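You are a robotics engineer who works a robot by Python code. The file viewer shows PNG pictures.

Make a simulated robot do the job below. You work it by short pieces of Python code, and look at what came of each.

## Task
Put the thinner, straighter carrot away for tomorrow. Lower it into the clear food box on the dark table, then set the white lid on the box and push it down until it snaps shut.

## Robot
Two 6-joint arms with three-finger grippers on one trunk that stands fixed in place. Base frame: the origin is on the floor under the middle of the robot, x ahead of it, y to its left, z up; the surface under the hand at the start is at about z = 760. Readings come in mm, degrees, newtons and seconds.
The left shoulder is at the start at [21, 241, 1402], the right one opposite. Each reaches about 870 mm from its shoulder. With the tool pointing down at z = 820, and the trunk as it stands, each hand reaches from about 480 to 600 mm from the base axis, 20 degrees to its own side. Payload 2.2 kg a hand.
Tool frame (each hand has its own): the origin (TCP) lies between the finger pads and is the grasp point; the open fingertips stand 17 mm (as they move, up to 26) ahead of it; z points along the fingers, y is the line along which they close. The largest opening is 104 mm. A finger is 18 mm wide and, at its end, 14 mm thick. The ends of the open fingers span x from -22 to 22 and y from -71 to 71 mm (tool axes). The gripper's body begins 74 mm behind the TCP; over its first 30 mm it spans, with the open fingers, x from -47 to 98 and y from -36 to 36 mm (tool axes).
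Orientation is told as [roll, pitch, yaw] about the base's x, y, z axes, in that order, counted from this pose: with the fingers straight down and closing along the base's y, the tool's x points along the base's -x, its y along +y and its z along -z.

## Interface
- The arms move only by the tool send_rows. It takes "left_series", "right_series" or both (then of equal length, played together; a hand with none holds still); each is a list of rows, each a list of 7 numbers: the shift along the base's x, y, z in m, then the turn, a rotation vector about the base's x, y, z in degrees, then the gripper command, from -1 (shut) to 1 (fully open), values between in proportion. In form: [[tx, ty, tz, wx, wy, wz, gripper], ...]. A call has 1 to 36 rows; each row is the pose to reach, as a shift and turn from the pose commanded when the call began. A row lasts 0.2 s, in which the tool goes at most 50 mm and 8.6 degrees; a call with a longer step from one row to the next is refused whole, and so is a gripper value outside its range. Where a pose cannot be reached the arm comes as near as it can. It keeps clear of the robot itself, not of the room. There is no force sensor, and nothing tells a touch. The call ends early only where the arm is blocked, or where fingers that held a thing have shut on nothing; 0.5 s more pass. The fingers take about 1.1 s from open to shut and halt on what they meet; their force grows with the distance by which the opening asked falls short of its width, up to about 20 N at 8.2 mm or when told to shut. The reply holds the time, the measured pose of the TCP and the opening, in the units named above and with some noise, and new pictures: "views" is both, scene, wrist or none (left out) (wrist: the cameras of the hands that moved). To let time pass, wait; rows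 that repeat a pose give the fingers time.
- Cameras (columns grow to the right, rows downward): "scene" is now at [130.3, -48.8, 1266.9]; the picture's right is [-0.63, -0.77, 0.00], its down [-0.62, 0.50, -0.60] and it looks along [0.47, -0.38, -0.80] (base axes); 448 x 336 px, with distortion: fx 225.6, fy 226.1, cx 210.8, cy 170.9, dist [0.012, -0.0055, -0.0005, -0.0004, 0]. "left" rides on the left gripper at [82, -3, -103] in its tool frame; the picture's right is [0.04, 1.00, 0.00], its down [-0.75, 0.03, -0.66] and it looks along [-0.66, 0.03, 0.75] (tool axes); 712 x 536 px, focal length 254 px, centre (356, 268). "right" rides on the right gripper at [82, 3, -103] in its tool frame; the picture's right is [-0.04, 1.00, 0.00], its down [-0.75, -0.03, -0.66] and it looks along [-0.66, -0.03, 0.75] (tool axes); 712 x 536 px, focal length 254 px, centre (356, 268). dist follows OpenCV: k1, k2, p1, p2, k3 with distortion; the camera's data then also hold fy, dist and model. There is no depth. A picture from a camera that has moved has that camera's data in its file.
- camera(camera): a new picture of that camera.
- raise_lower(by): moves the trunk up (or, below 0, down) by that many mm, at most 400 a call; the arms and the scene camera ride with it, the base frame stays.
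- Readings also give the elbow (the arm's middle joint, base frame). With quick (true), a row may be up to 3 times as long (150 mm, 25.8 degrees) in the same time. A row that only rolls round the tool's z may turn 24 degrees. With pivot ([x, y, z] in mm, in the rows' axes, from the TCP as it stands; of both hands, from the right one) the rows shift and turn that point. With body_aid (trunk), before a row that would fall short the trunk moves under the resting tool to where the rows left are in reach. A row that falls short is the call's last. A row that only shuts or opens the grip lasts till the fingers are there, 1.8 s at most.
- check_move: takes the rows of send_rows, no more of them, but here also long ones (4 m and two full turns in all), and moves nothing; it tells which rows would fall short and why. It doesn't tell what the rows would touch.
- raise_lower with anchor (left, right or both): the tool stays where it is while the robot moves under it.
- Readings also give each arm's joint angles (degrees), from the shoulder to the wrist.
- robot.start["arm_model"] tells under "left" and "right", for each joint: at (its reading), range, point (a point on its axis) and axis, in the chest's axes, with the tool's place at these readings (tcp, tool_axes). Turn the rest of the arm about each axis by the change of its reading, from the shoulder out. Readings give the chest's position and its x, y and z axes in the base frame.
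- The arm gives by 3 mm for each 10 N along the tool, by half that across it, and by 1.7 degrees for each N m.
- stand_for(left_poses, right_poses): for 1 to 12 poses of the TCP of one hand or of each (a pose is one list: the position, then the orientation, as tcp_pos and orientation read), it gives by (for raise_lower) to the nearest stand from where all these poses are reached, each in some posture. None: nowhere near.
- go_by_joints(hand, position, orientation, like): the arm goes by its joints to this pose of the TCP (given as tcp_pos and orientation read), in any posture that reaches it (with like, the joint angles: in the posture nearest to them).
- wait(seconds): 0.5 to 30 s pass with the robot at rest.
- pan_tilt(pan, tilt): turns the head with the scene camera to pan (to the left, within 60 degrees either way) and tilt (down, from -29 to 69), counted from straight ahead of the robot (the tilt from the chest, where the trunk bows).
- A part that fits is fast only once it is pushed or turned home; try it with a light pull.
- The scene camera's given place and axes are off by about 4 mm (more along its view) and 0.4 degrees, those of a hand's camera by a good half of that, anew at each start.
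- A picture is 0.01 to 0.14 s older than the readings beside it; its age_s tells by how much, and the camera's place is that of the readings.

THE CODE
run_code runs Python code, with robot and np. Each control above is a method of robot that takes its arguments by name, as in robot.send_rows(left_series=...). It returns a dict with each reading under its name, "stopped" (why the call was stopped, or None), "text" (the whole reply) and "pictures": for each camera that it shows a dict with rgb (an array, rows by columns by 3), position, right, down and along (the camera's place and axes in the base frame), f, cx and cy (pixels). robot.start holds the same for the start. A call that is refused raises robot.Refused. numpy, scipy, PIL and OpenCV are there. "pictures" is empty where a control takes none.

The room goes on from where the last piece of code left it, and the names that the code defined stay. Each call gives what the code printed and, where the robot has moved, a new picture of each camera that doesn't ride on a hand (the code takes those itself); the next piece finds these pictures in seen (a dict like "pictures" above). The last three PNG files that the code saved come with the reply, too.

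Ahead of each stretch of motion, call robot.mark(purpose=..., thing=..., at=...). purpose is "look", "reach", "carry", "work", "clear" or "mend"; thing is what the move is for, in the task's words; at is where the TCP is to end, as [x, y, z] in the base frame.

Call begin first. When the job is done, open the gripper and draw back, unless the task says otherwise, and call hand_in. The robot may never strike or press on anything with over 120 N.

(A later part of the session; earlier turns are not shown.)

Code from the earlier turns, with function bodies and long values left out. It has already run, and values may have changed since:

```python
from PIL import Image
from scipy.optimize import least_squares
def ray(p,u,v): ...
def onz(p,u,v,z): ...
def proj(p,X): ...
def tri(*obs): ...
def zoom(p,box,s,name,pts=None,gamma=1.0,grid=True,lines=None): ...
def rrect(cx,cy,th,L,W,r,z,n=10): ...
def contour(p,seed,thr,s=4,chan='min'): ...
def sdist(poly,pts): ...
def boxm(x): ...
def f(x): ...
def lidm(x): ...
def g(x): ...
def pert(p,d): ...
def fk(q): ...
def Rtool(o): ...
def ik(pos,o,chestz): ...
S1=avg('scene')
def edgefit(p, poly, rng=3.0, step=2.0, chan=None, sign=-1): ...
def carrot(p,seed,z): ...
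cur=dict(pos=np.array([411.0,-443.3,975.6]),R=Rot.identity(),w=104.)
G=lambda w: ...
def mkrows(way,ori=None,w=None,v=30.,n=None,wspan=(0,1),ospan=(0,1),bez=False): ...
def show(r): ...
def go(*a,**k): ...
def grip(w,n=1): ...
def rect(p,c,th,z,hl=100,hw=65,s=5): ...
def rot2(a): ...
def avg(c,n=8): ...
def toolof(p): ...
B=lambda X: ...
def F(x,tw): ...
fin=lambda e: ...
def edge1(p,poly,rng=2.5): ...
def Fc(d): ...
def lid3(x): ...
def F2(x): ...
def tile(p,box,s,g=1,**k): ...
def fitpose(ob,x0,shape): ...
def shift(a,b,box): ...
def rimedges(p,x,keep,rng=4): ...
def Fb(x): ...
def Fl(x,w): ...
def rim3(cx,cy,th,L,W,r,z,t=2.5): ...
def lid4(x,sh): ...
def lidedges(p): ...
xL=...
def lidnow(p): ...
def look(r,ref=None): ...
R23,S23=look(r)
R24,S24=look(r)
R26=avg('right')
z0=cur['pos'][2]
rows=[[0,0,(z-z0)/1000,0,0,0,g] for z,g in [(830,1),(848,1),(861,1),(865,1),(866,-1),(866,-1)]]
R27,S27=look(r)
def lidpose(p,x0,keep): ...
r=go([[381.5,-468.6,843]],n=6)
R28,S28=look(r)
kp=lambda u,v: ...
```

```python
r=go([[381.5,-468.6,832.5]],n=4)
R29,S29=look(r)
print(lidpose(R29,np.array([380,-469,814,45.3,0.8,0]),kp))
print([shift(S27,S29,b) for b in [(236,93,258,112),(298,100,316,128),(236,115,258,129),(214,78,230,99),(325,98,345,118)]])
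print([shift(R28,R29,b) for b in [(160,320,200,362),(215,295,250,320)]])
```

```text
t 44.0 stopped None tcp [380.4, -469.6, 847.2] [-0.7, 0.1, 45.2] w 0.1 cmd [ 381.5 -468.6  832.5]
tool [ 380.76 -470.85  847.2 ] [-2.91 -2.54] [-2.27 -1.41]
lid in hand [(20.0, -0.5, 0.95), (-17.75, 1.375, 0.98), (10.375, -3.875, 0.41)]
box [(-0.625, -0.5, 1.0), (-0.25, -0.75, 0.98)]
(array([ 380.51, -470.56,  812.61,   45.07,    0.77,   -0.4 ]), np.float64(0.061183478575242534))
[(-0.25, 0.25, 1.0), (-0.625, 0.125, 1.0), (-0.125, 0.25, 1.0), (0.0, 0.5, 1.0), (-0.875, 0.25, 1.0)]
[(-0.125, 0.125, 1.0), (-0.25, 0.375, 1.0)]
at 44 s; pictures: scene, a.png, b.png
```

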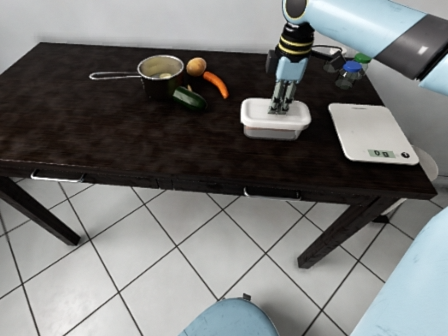

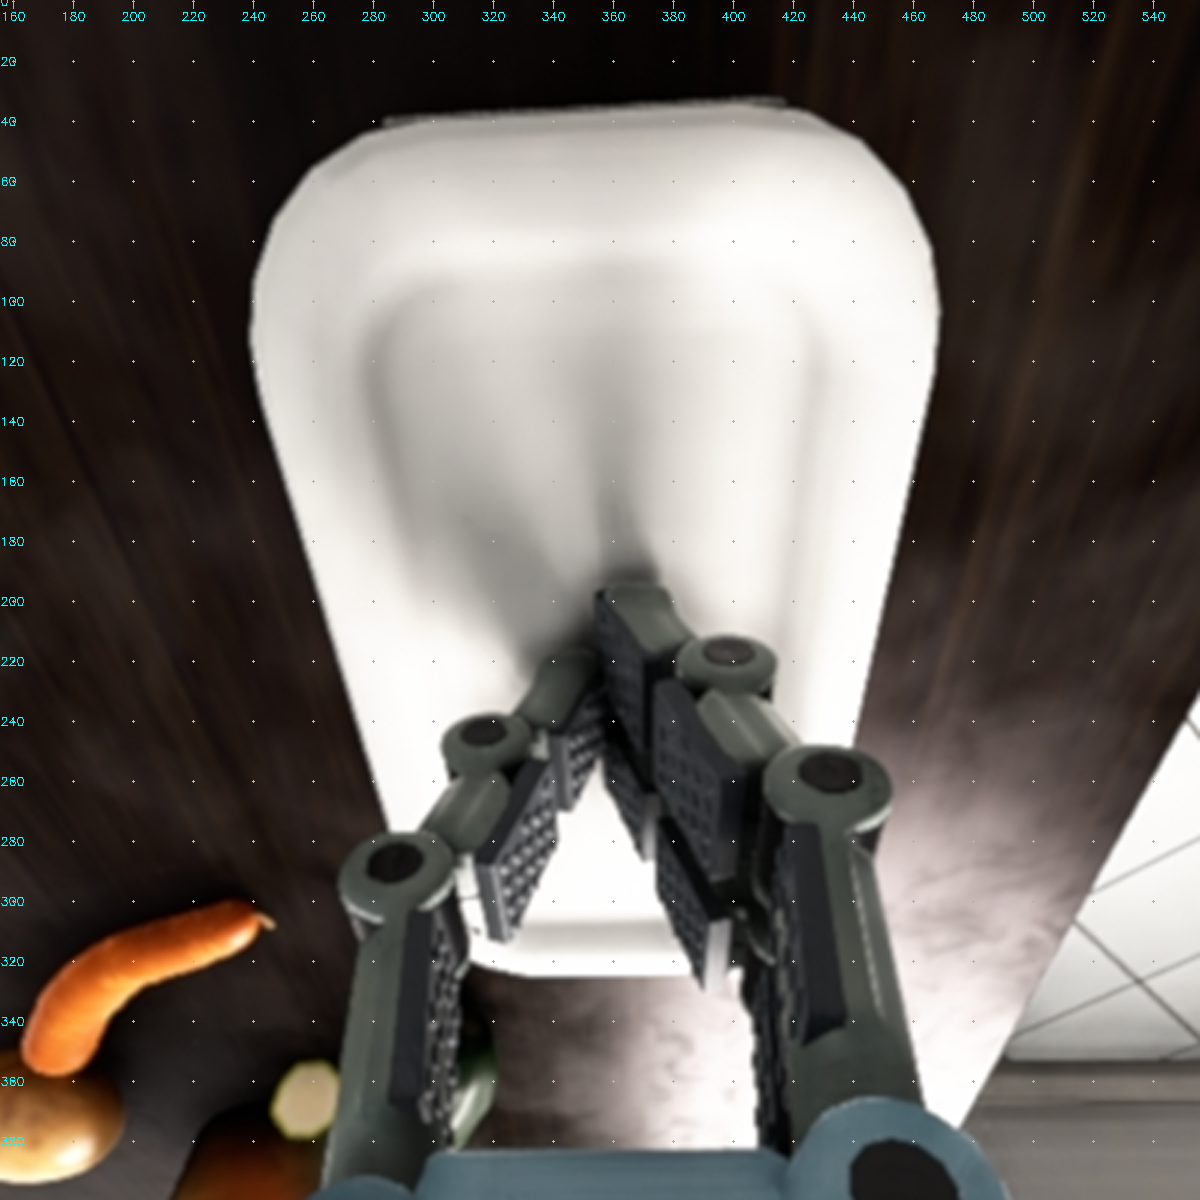

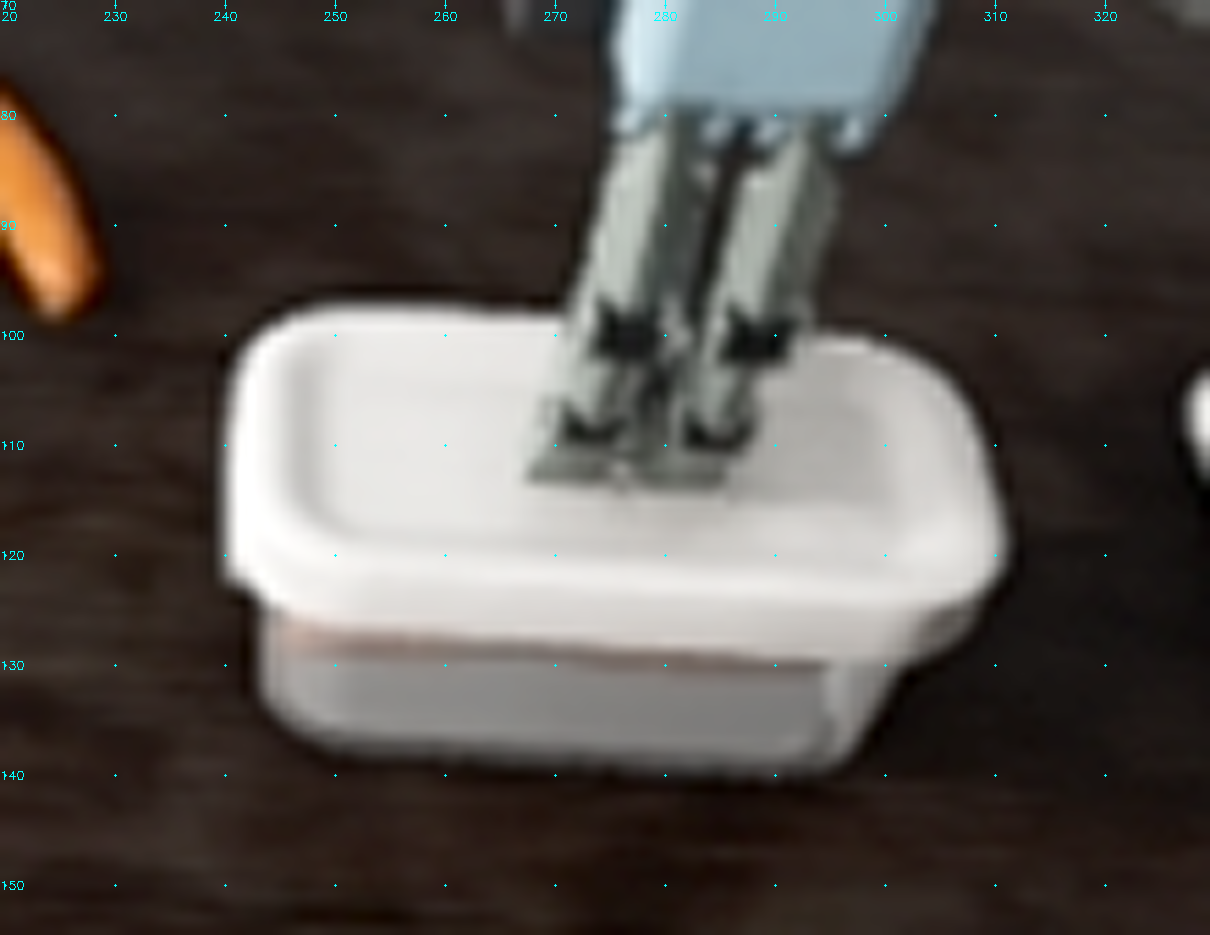

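```python
robot.mark(purpose='reach',thing='the white lid',at=[381,-469,828])
z0=cur['pos'][2]
rows=[[0,0,(z-z0)/1000,0,0,0,g] for z,g in [(844,-1),(857,-1),(863,-1),(863,1)]]
r=robot.send_rows(right_series=rows);cur['pos'][2]=863;cur['w']=104;show(r)
if r['right_grip_width']>100:
    r=go([[382.0,-468.9,827.5]],n=4)
    R30,S30=look(r)
    print(lidpose(R30,np.array([380,-469,814,45.3,0.8,0]),lambda u,v:(((u<258)|(u>438))&(v<190))|((v>300)&(u<372))))
```

```text
t 45.9 stopped None tcp [379.3, -467.9, 862.2] [-0.1, -0.2, 45.1] w 103.4 cmd [ 381.5 -468.6  863. ]
t 47.2 stopped None tcp [381.0, -468.6, 826.3] [-0.1, -0.2, 45.1] w 103.4 cmd [ 382.  -468.9  827.5]
tool [ 381.84 -467.91  827.15] [-0.05 -1.24] [-1.14 -1.13]
lid in hand [(-2.75, -2.5, 1.0), (0.25, -2.375, 1.0), (-0.5, 0.25, 1.0)]
box [(-0.375, -0.375, 1.0), (0.125, -0.5, 0.98)]
(array([ 381.05, -468.56,  813.9 ,   45.11,    0.76,    0.24]), np.float64(0.08627872882464582))
at 47 s; pictures: scene, a.png, b.png
```

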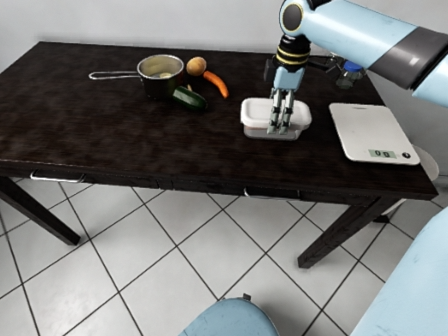

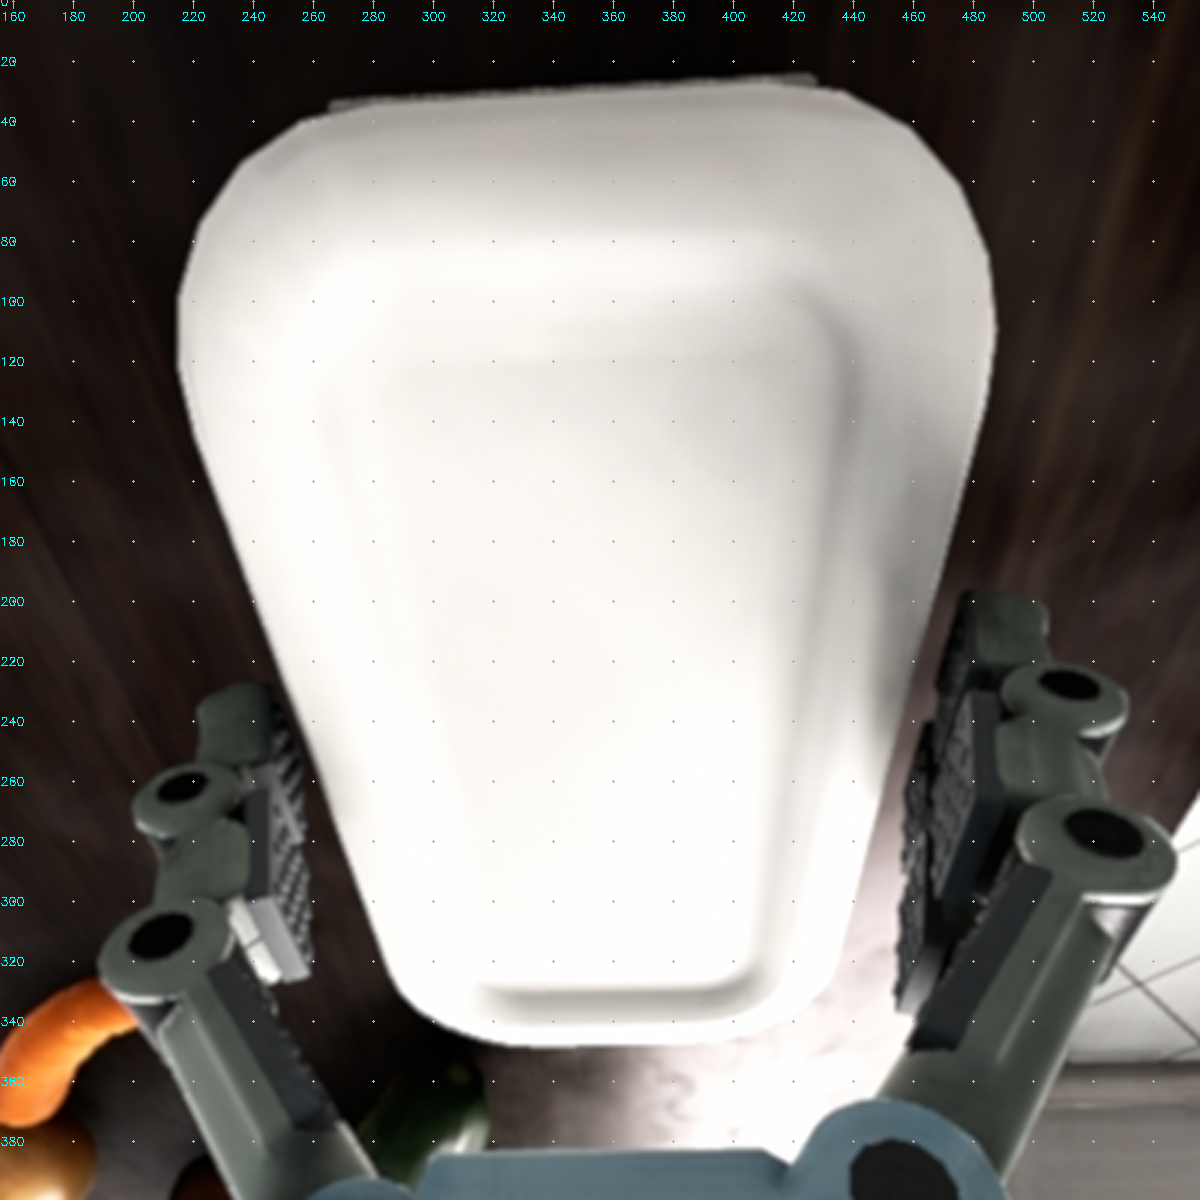

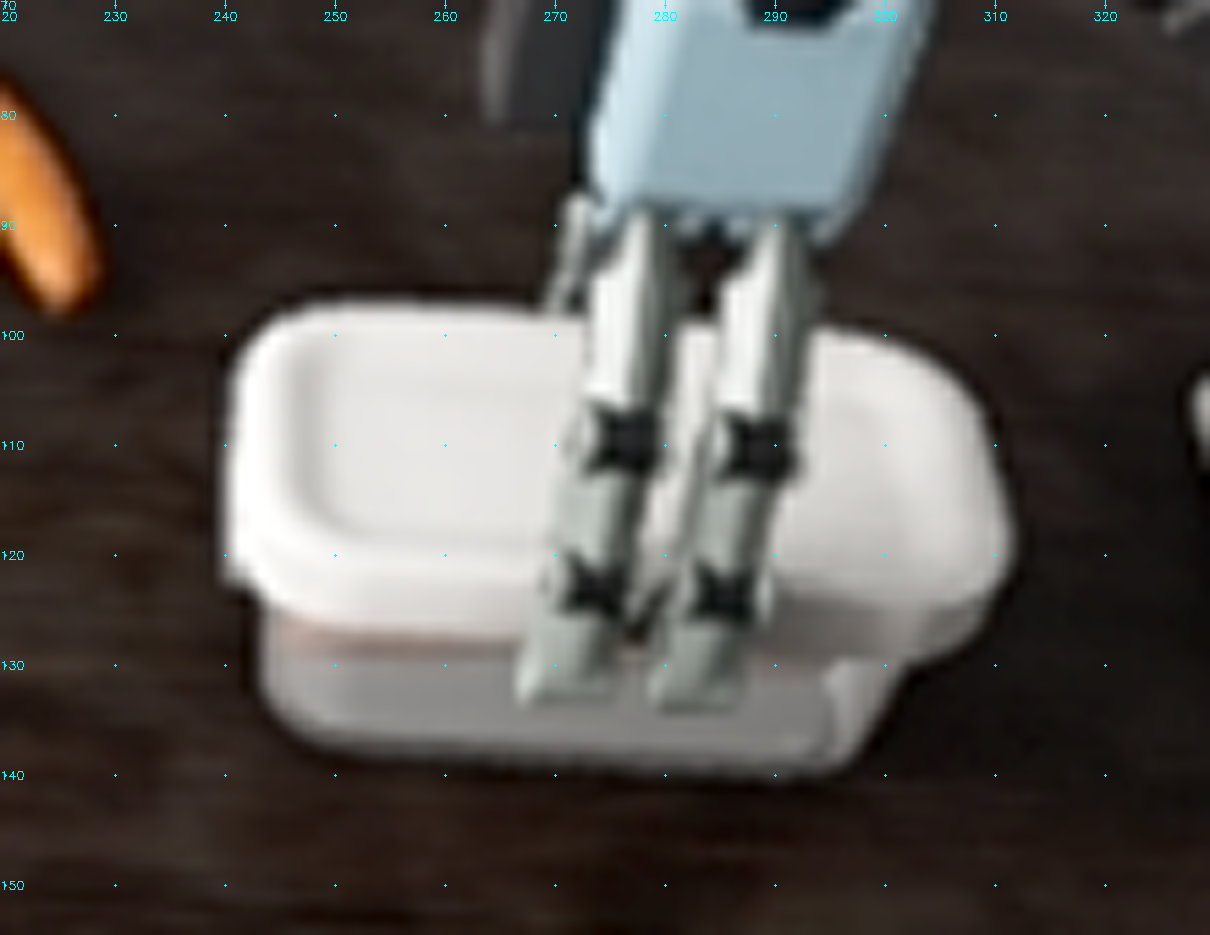

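```python
robot.mark(purpose='work',thing='the white lid',at=[381,-469,834])
r=grip(0,n=2)
S31=avg('scene')
r=go([[382.0,-468.9,834.5]],n=3)
R32,S32=look(r)
print('lid',[shift(S31,S32,b) for b in [(236,93,258,112),(298,100,316,128)]],'box',[shift(S31,S32,b) for b in [(239,131,256,141),(286,134,302,143)]])
Image.fromarray(np.vstack([tile(p,(230,90,325,147),11,.7) for p in (S31,S32)])).save('b.png')
```

```text
t 48.2 stopped None tcp [382.3, -469.2, 825.4] [0.0, -0.1, 45.1] w 95.9 cmd [ 382.  -468.9  827.5]
t 49.3 stopped None tcp [381.0, -469.6, 833.4] [0.0, 0.0, 45.0] w 95.9 cmd [ 382.  -468.9  834.5]
tool [ 382.48 -469.74  834.96] [-0.9  -2.98] [-1.84 -1.83]
lid in hand [(-0.375, 0.875, 1.0), (0.875, 1.0, 1.0), (0.75, 1.0, 1.0)]
box [(0.125, -1.875, 0.99), (0.25, -2.125, 0.99)]
lid [(0.375, -2.25, 1.0), (1.0, -2.25, 1.0)] box [(0.625, -1.5, 0.99), (0.375, -1.5, 0.99)]
at 49 s; pictures: scene, a.png, b.png
```

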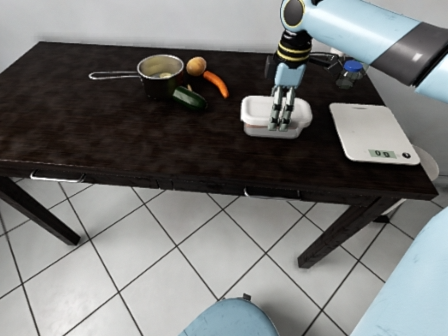

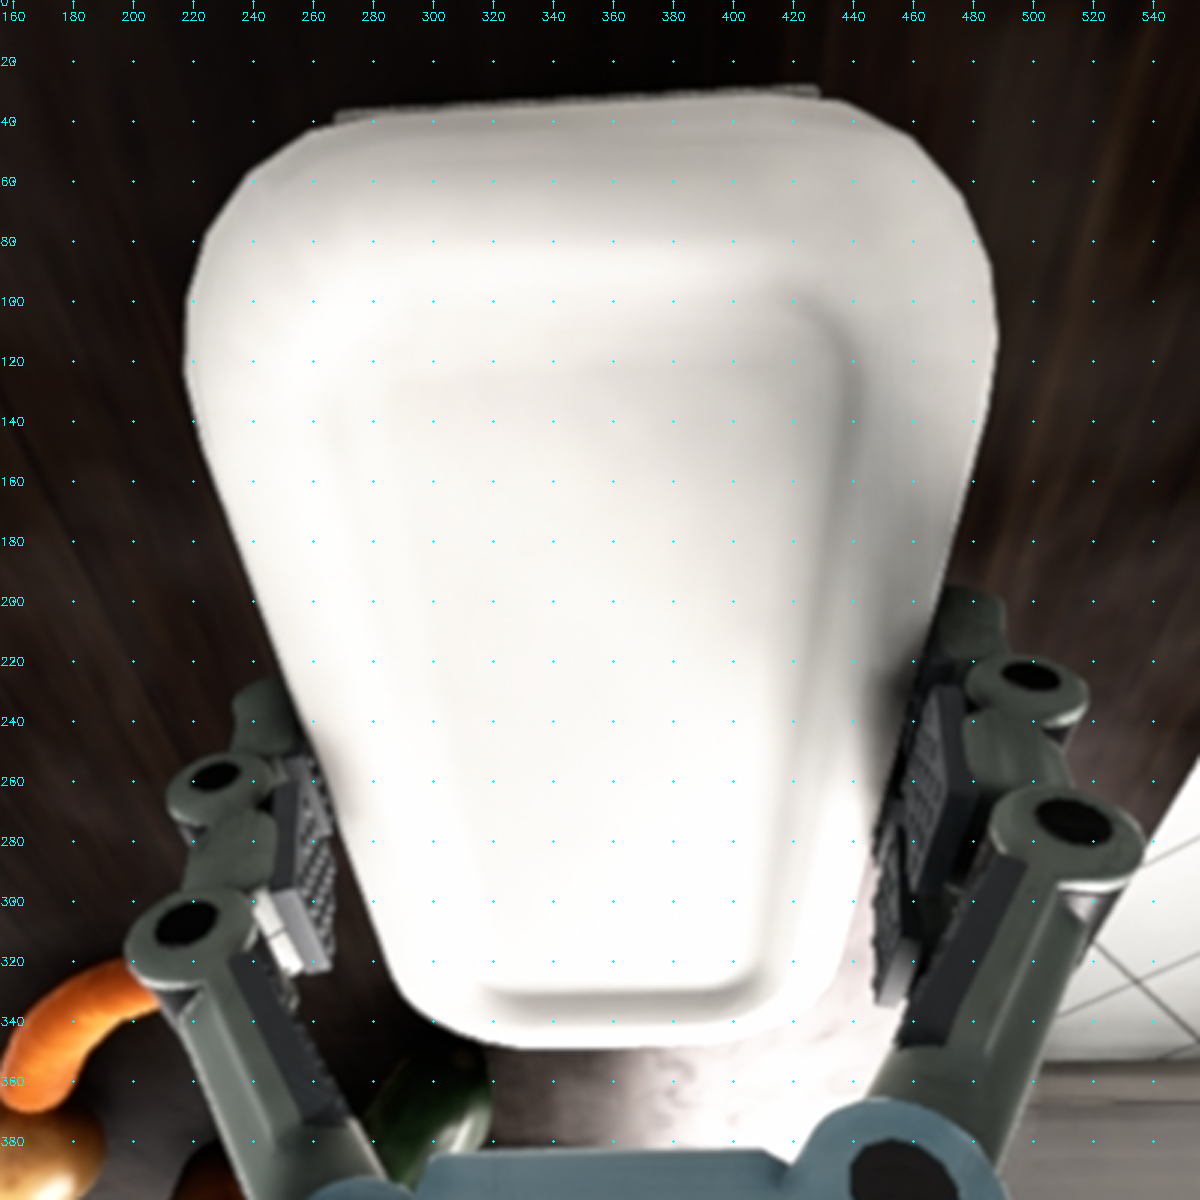

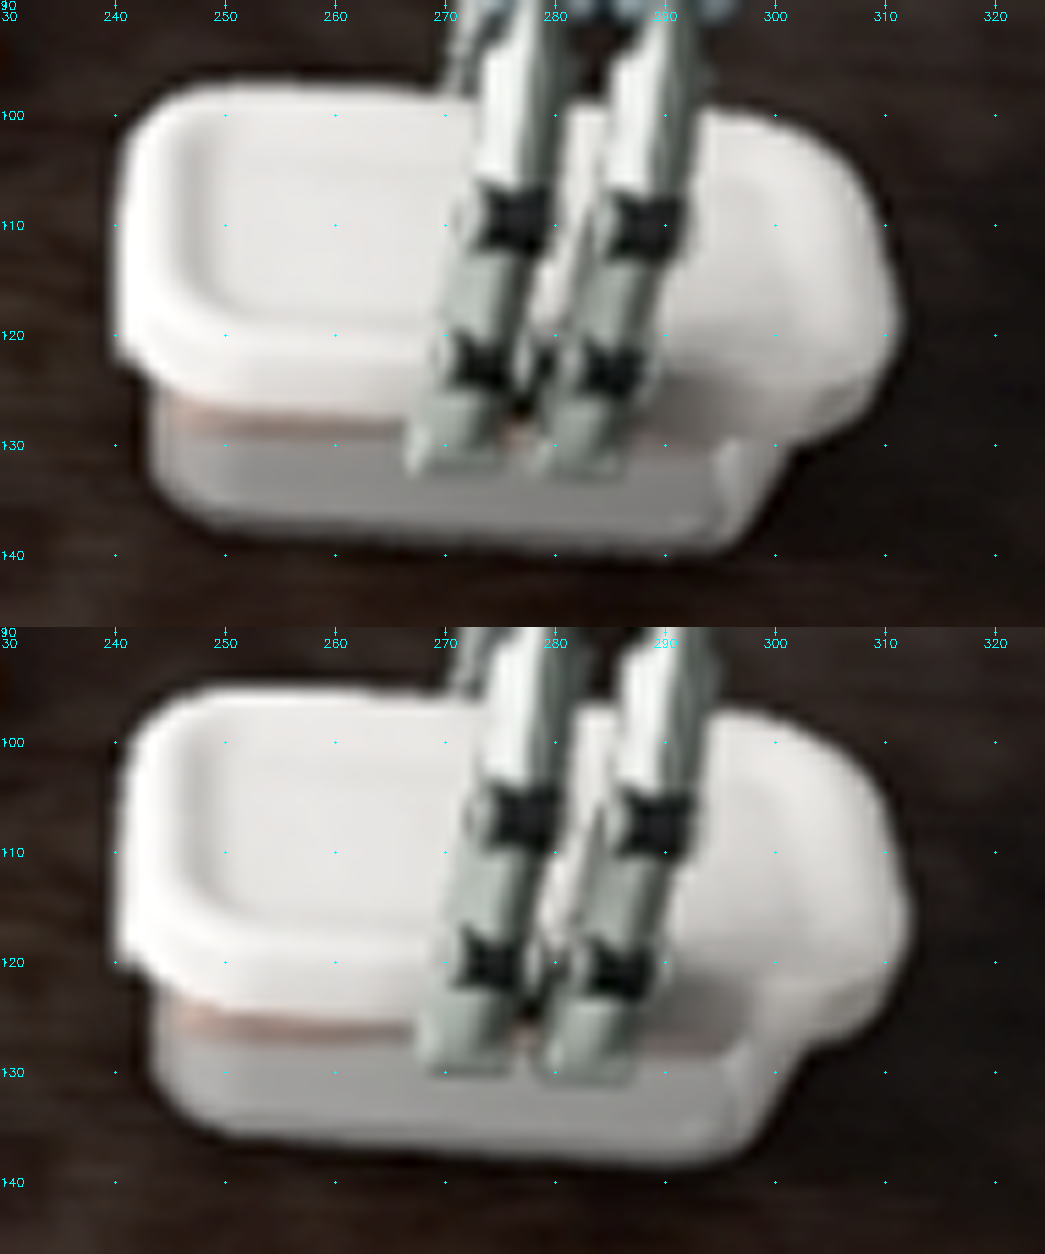

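```python
robot.mark(purpose='carry',thing='the clear food box',at=[381,-469,826])
r=go([[382.0,-468.9,826]],n=3)
robot.mark(purpose='clear',thing='the white lid',at=[382,-469,950])
r=grip(104)
if r['right_grip_width']>102:
    r=go([[382.0,-468.9,950]],n=6)
R33=avg('right');S33=avg('scene')
print('lid',[shift(S31,S33,b) for b in [(236,93,258,112),(298,100,316,128)]],'box',[shift(S31,S33,b) for b in [(239,131,256,141),(286,134,302,143)]])
print(lidpose(R33,np.array([380.5,-469,814,45.2,0.8,0]),lambda u,v:u>0))
Image.fromarray(R33['rgb']).save('a.png')
Image.fromarray(np.vstack([tile(p,(70,30,440,180),4,.8,grid=False) for p in (S1,S33)])).save('b.png')
```

```text
t 50.2 stopped None tcp [381.6, -468.8, 826.3] [0.0, -0.1, 45.0] w 95.9 cmd [ 382.  -468.9  826. ]
t 50.8 stopped None tcp [382.0, -469.0, 825.8] [0.0, 0.0, 45.0] w 104.1 cmd [ 382.  -468.9  826. ]
t 52.4 stopped None tcp [380.2, -470.2, 949.6] [-0.1, 0.0, 45.0] w 104.1 cmd [ 382.  -468.9  950. ]
lid [(0.0, 0.0, 1.0), (0.0, 0.125, 0.99)] box [(0.0, 0.0, 1.0), (0.0, 0.0, 1.0)]
(array([ 379.99, -469.19,  812.67,   45.07,    0.23,    0.28]), np.float64(0.11515606974093617))
at 52 s; pictures: scene, a.png, b.png
```

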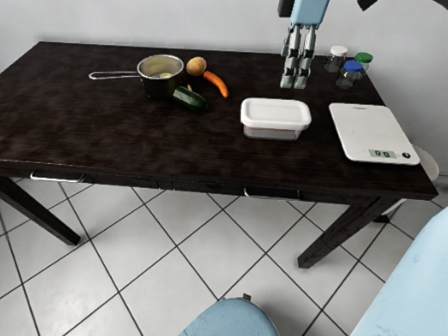

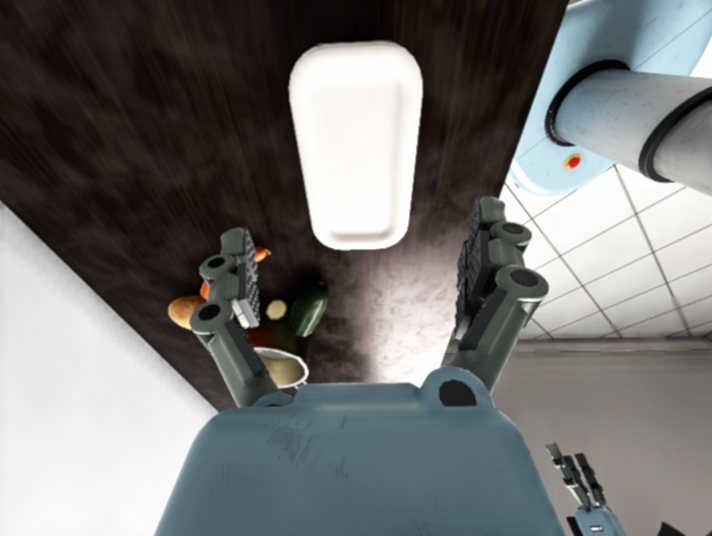

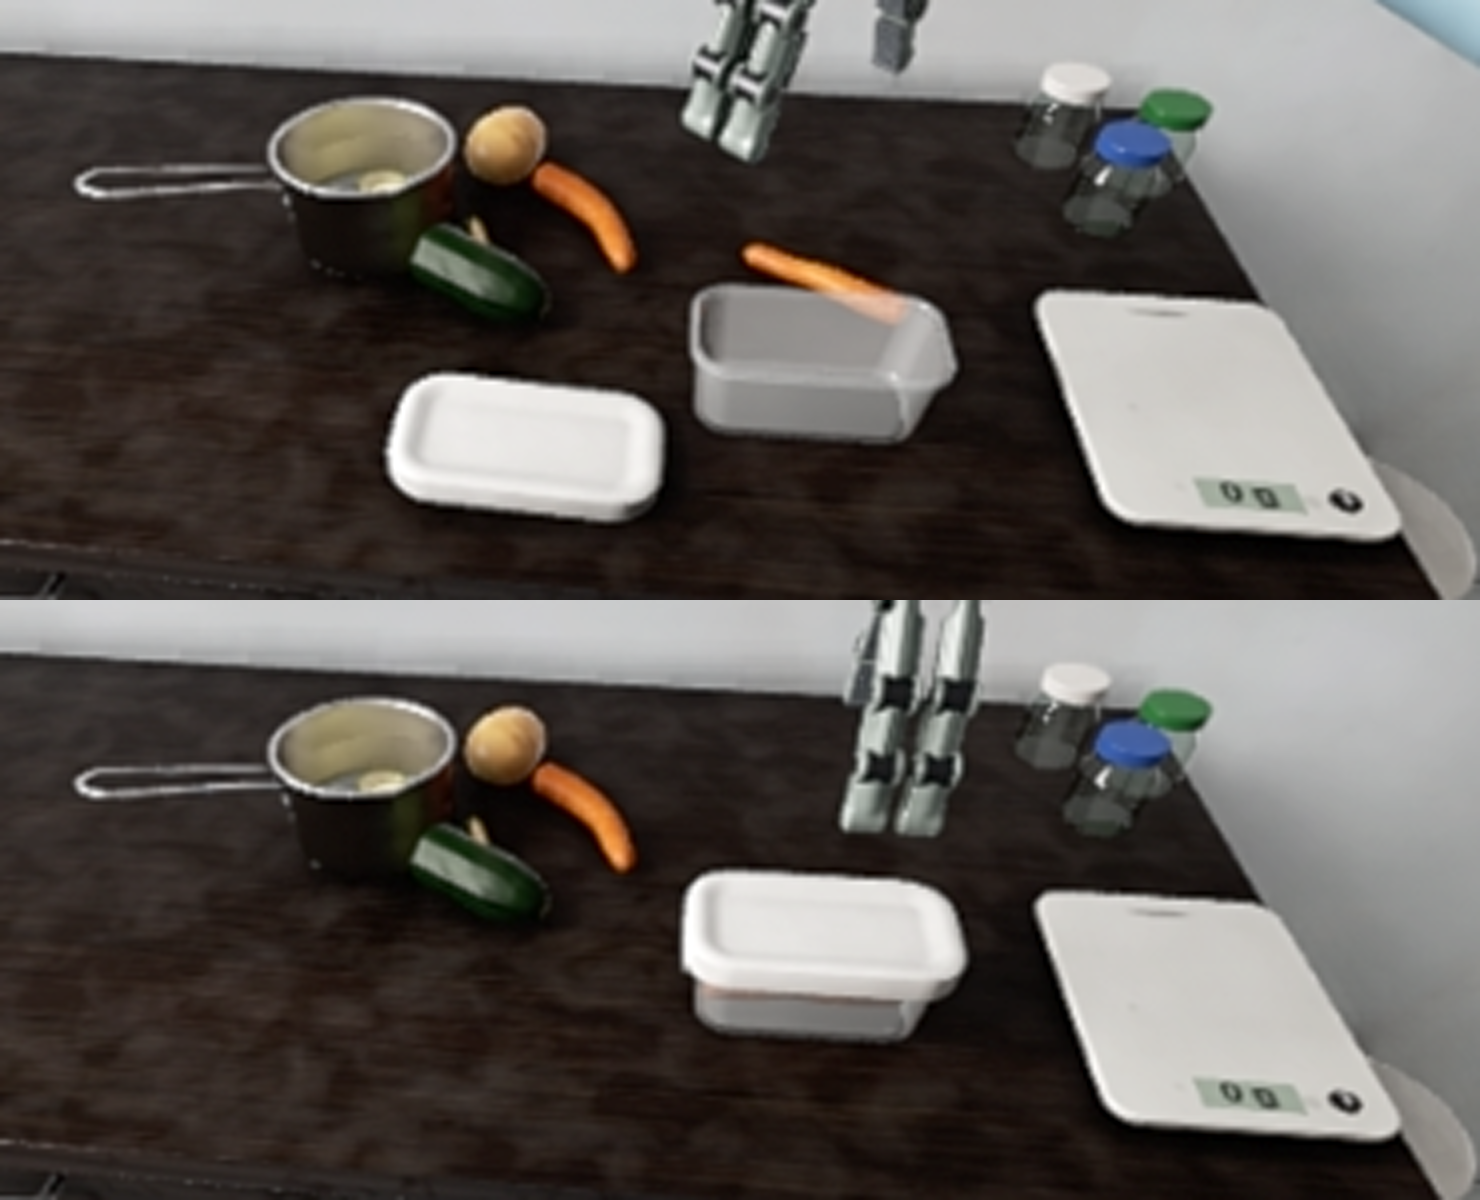

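Request:
hand_in()

```text
Handed in.
```

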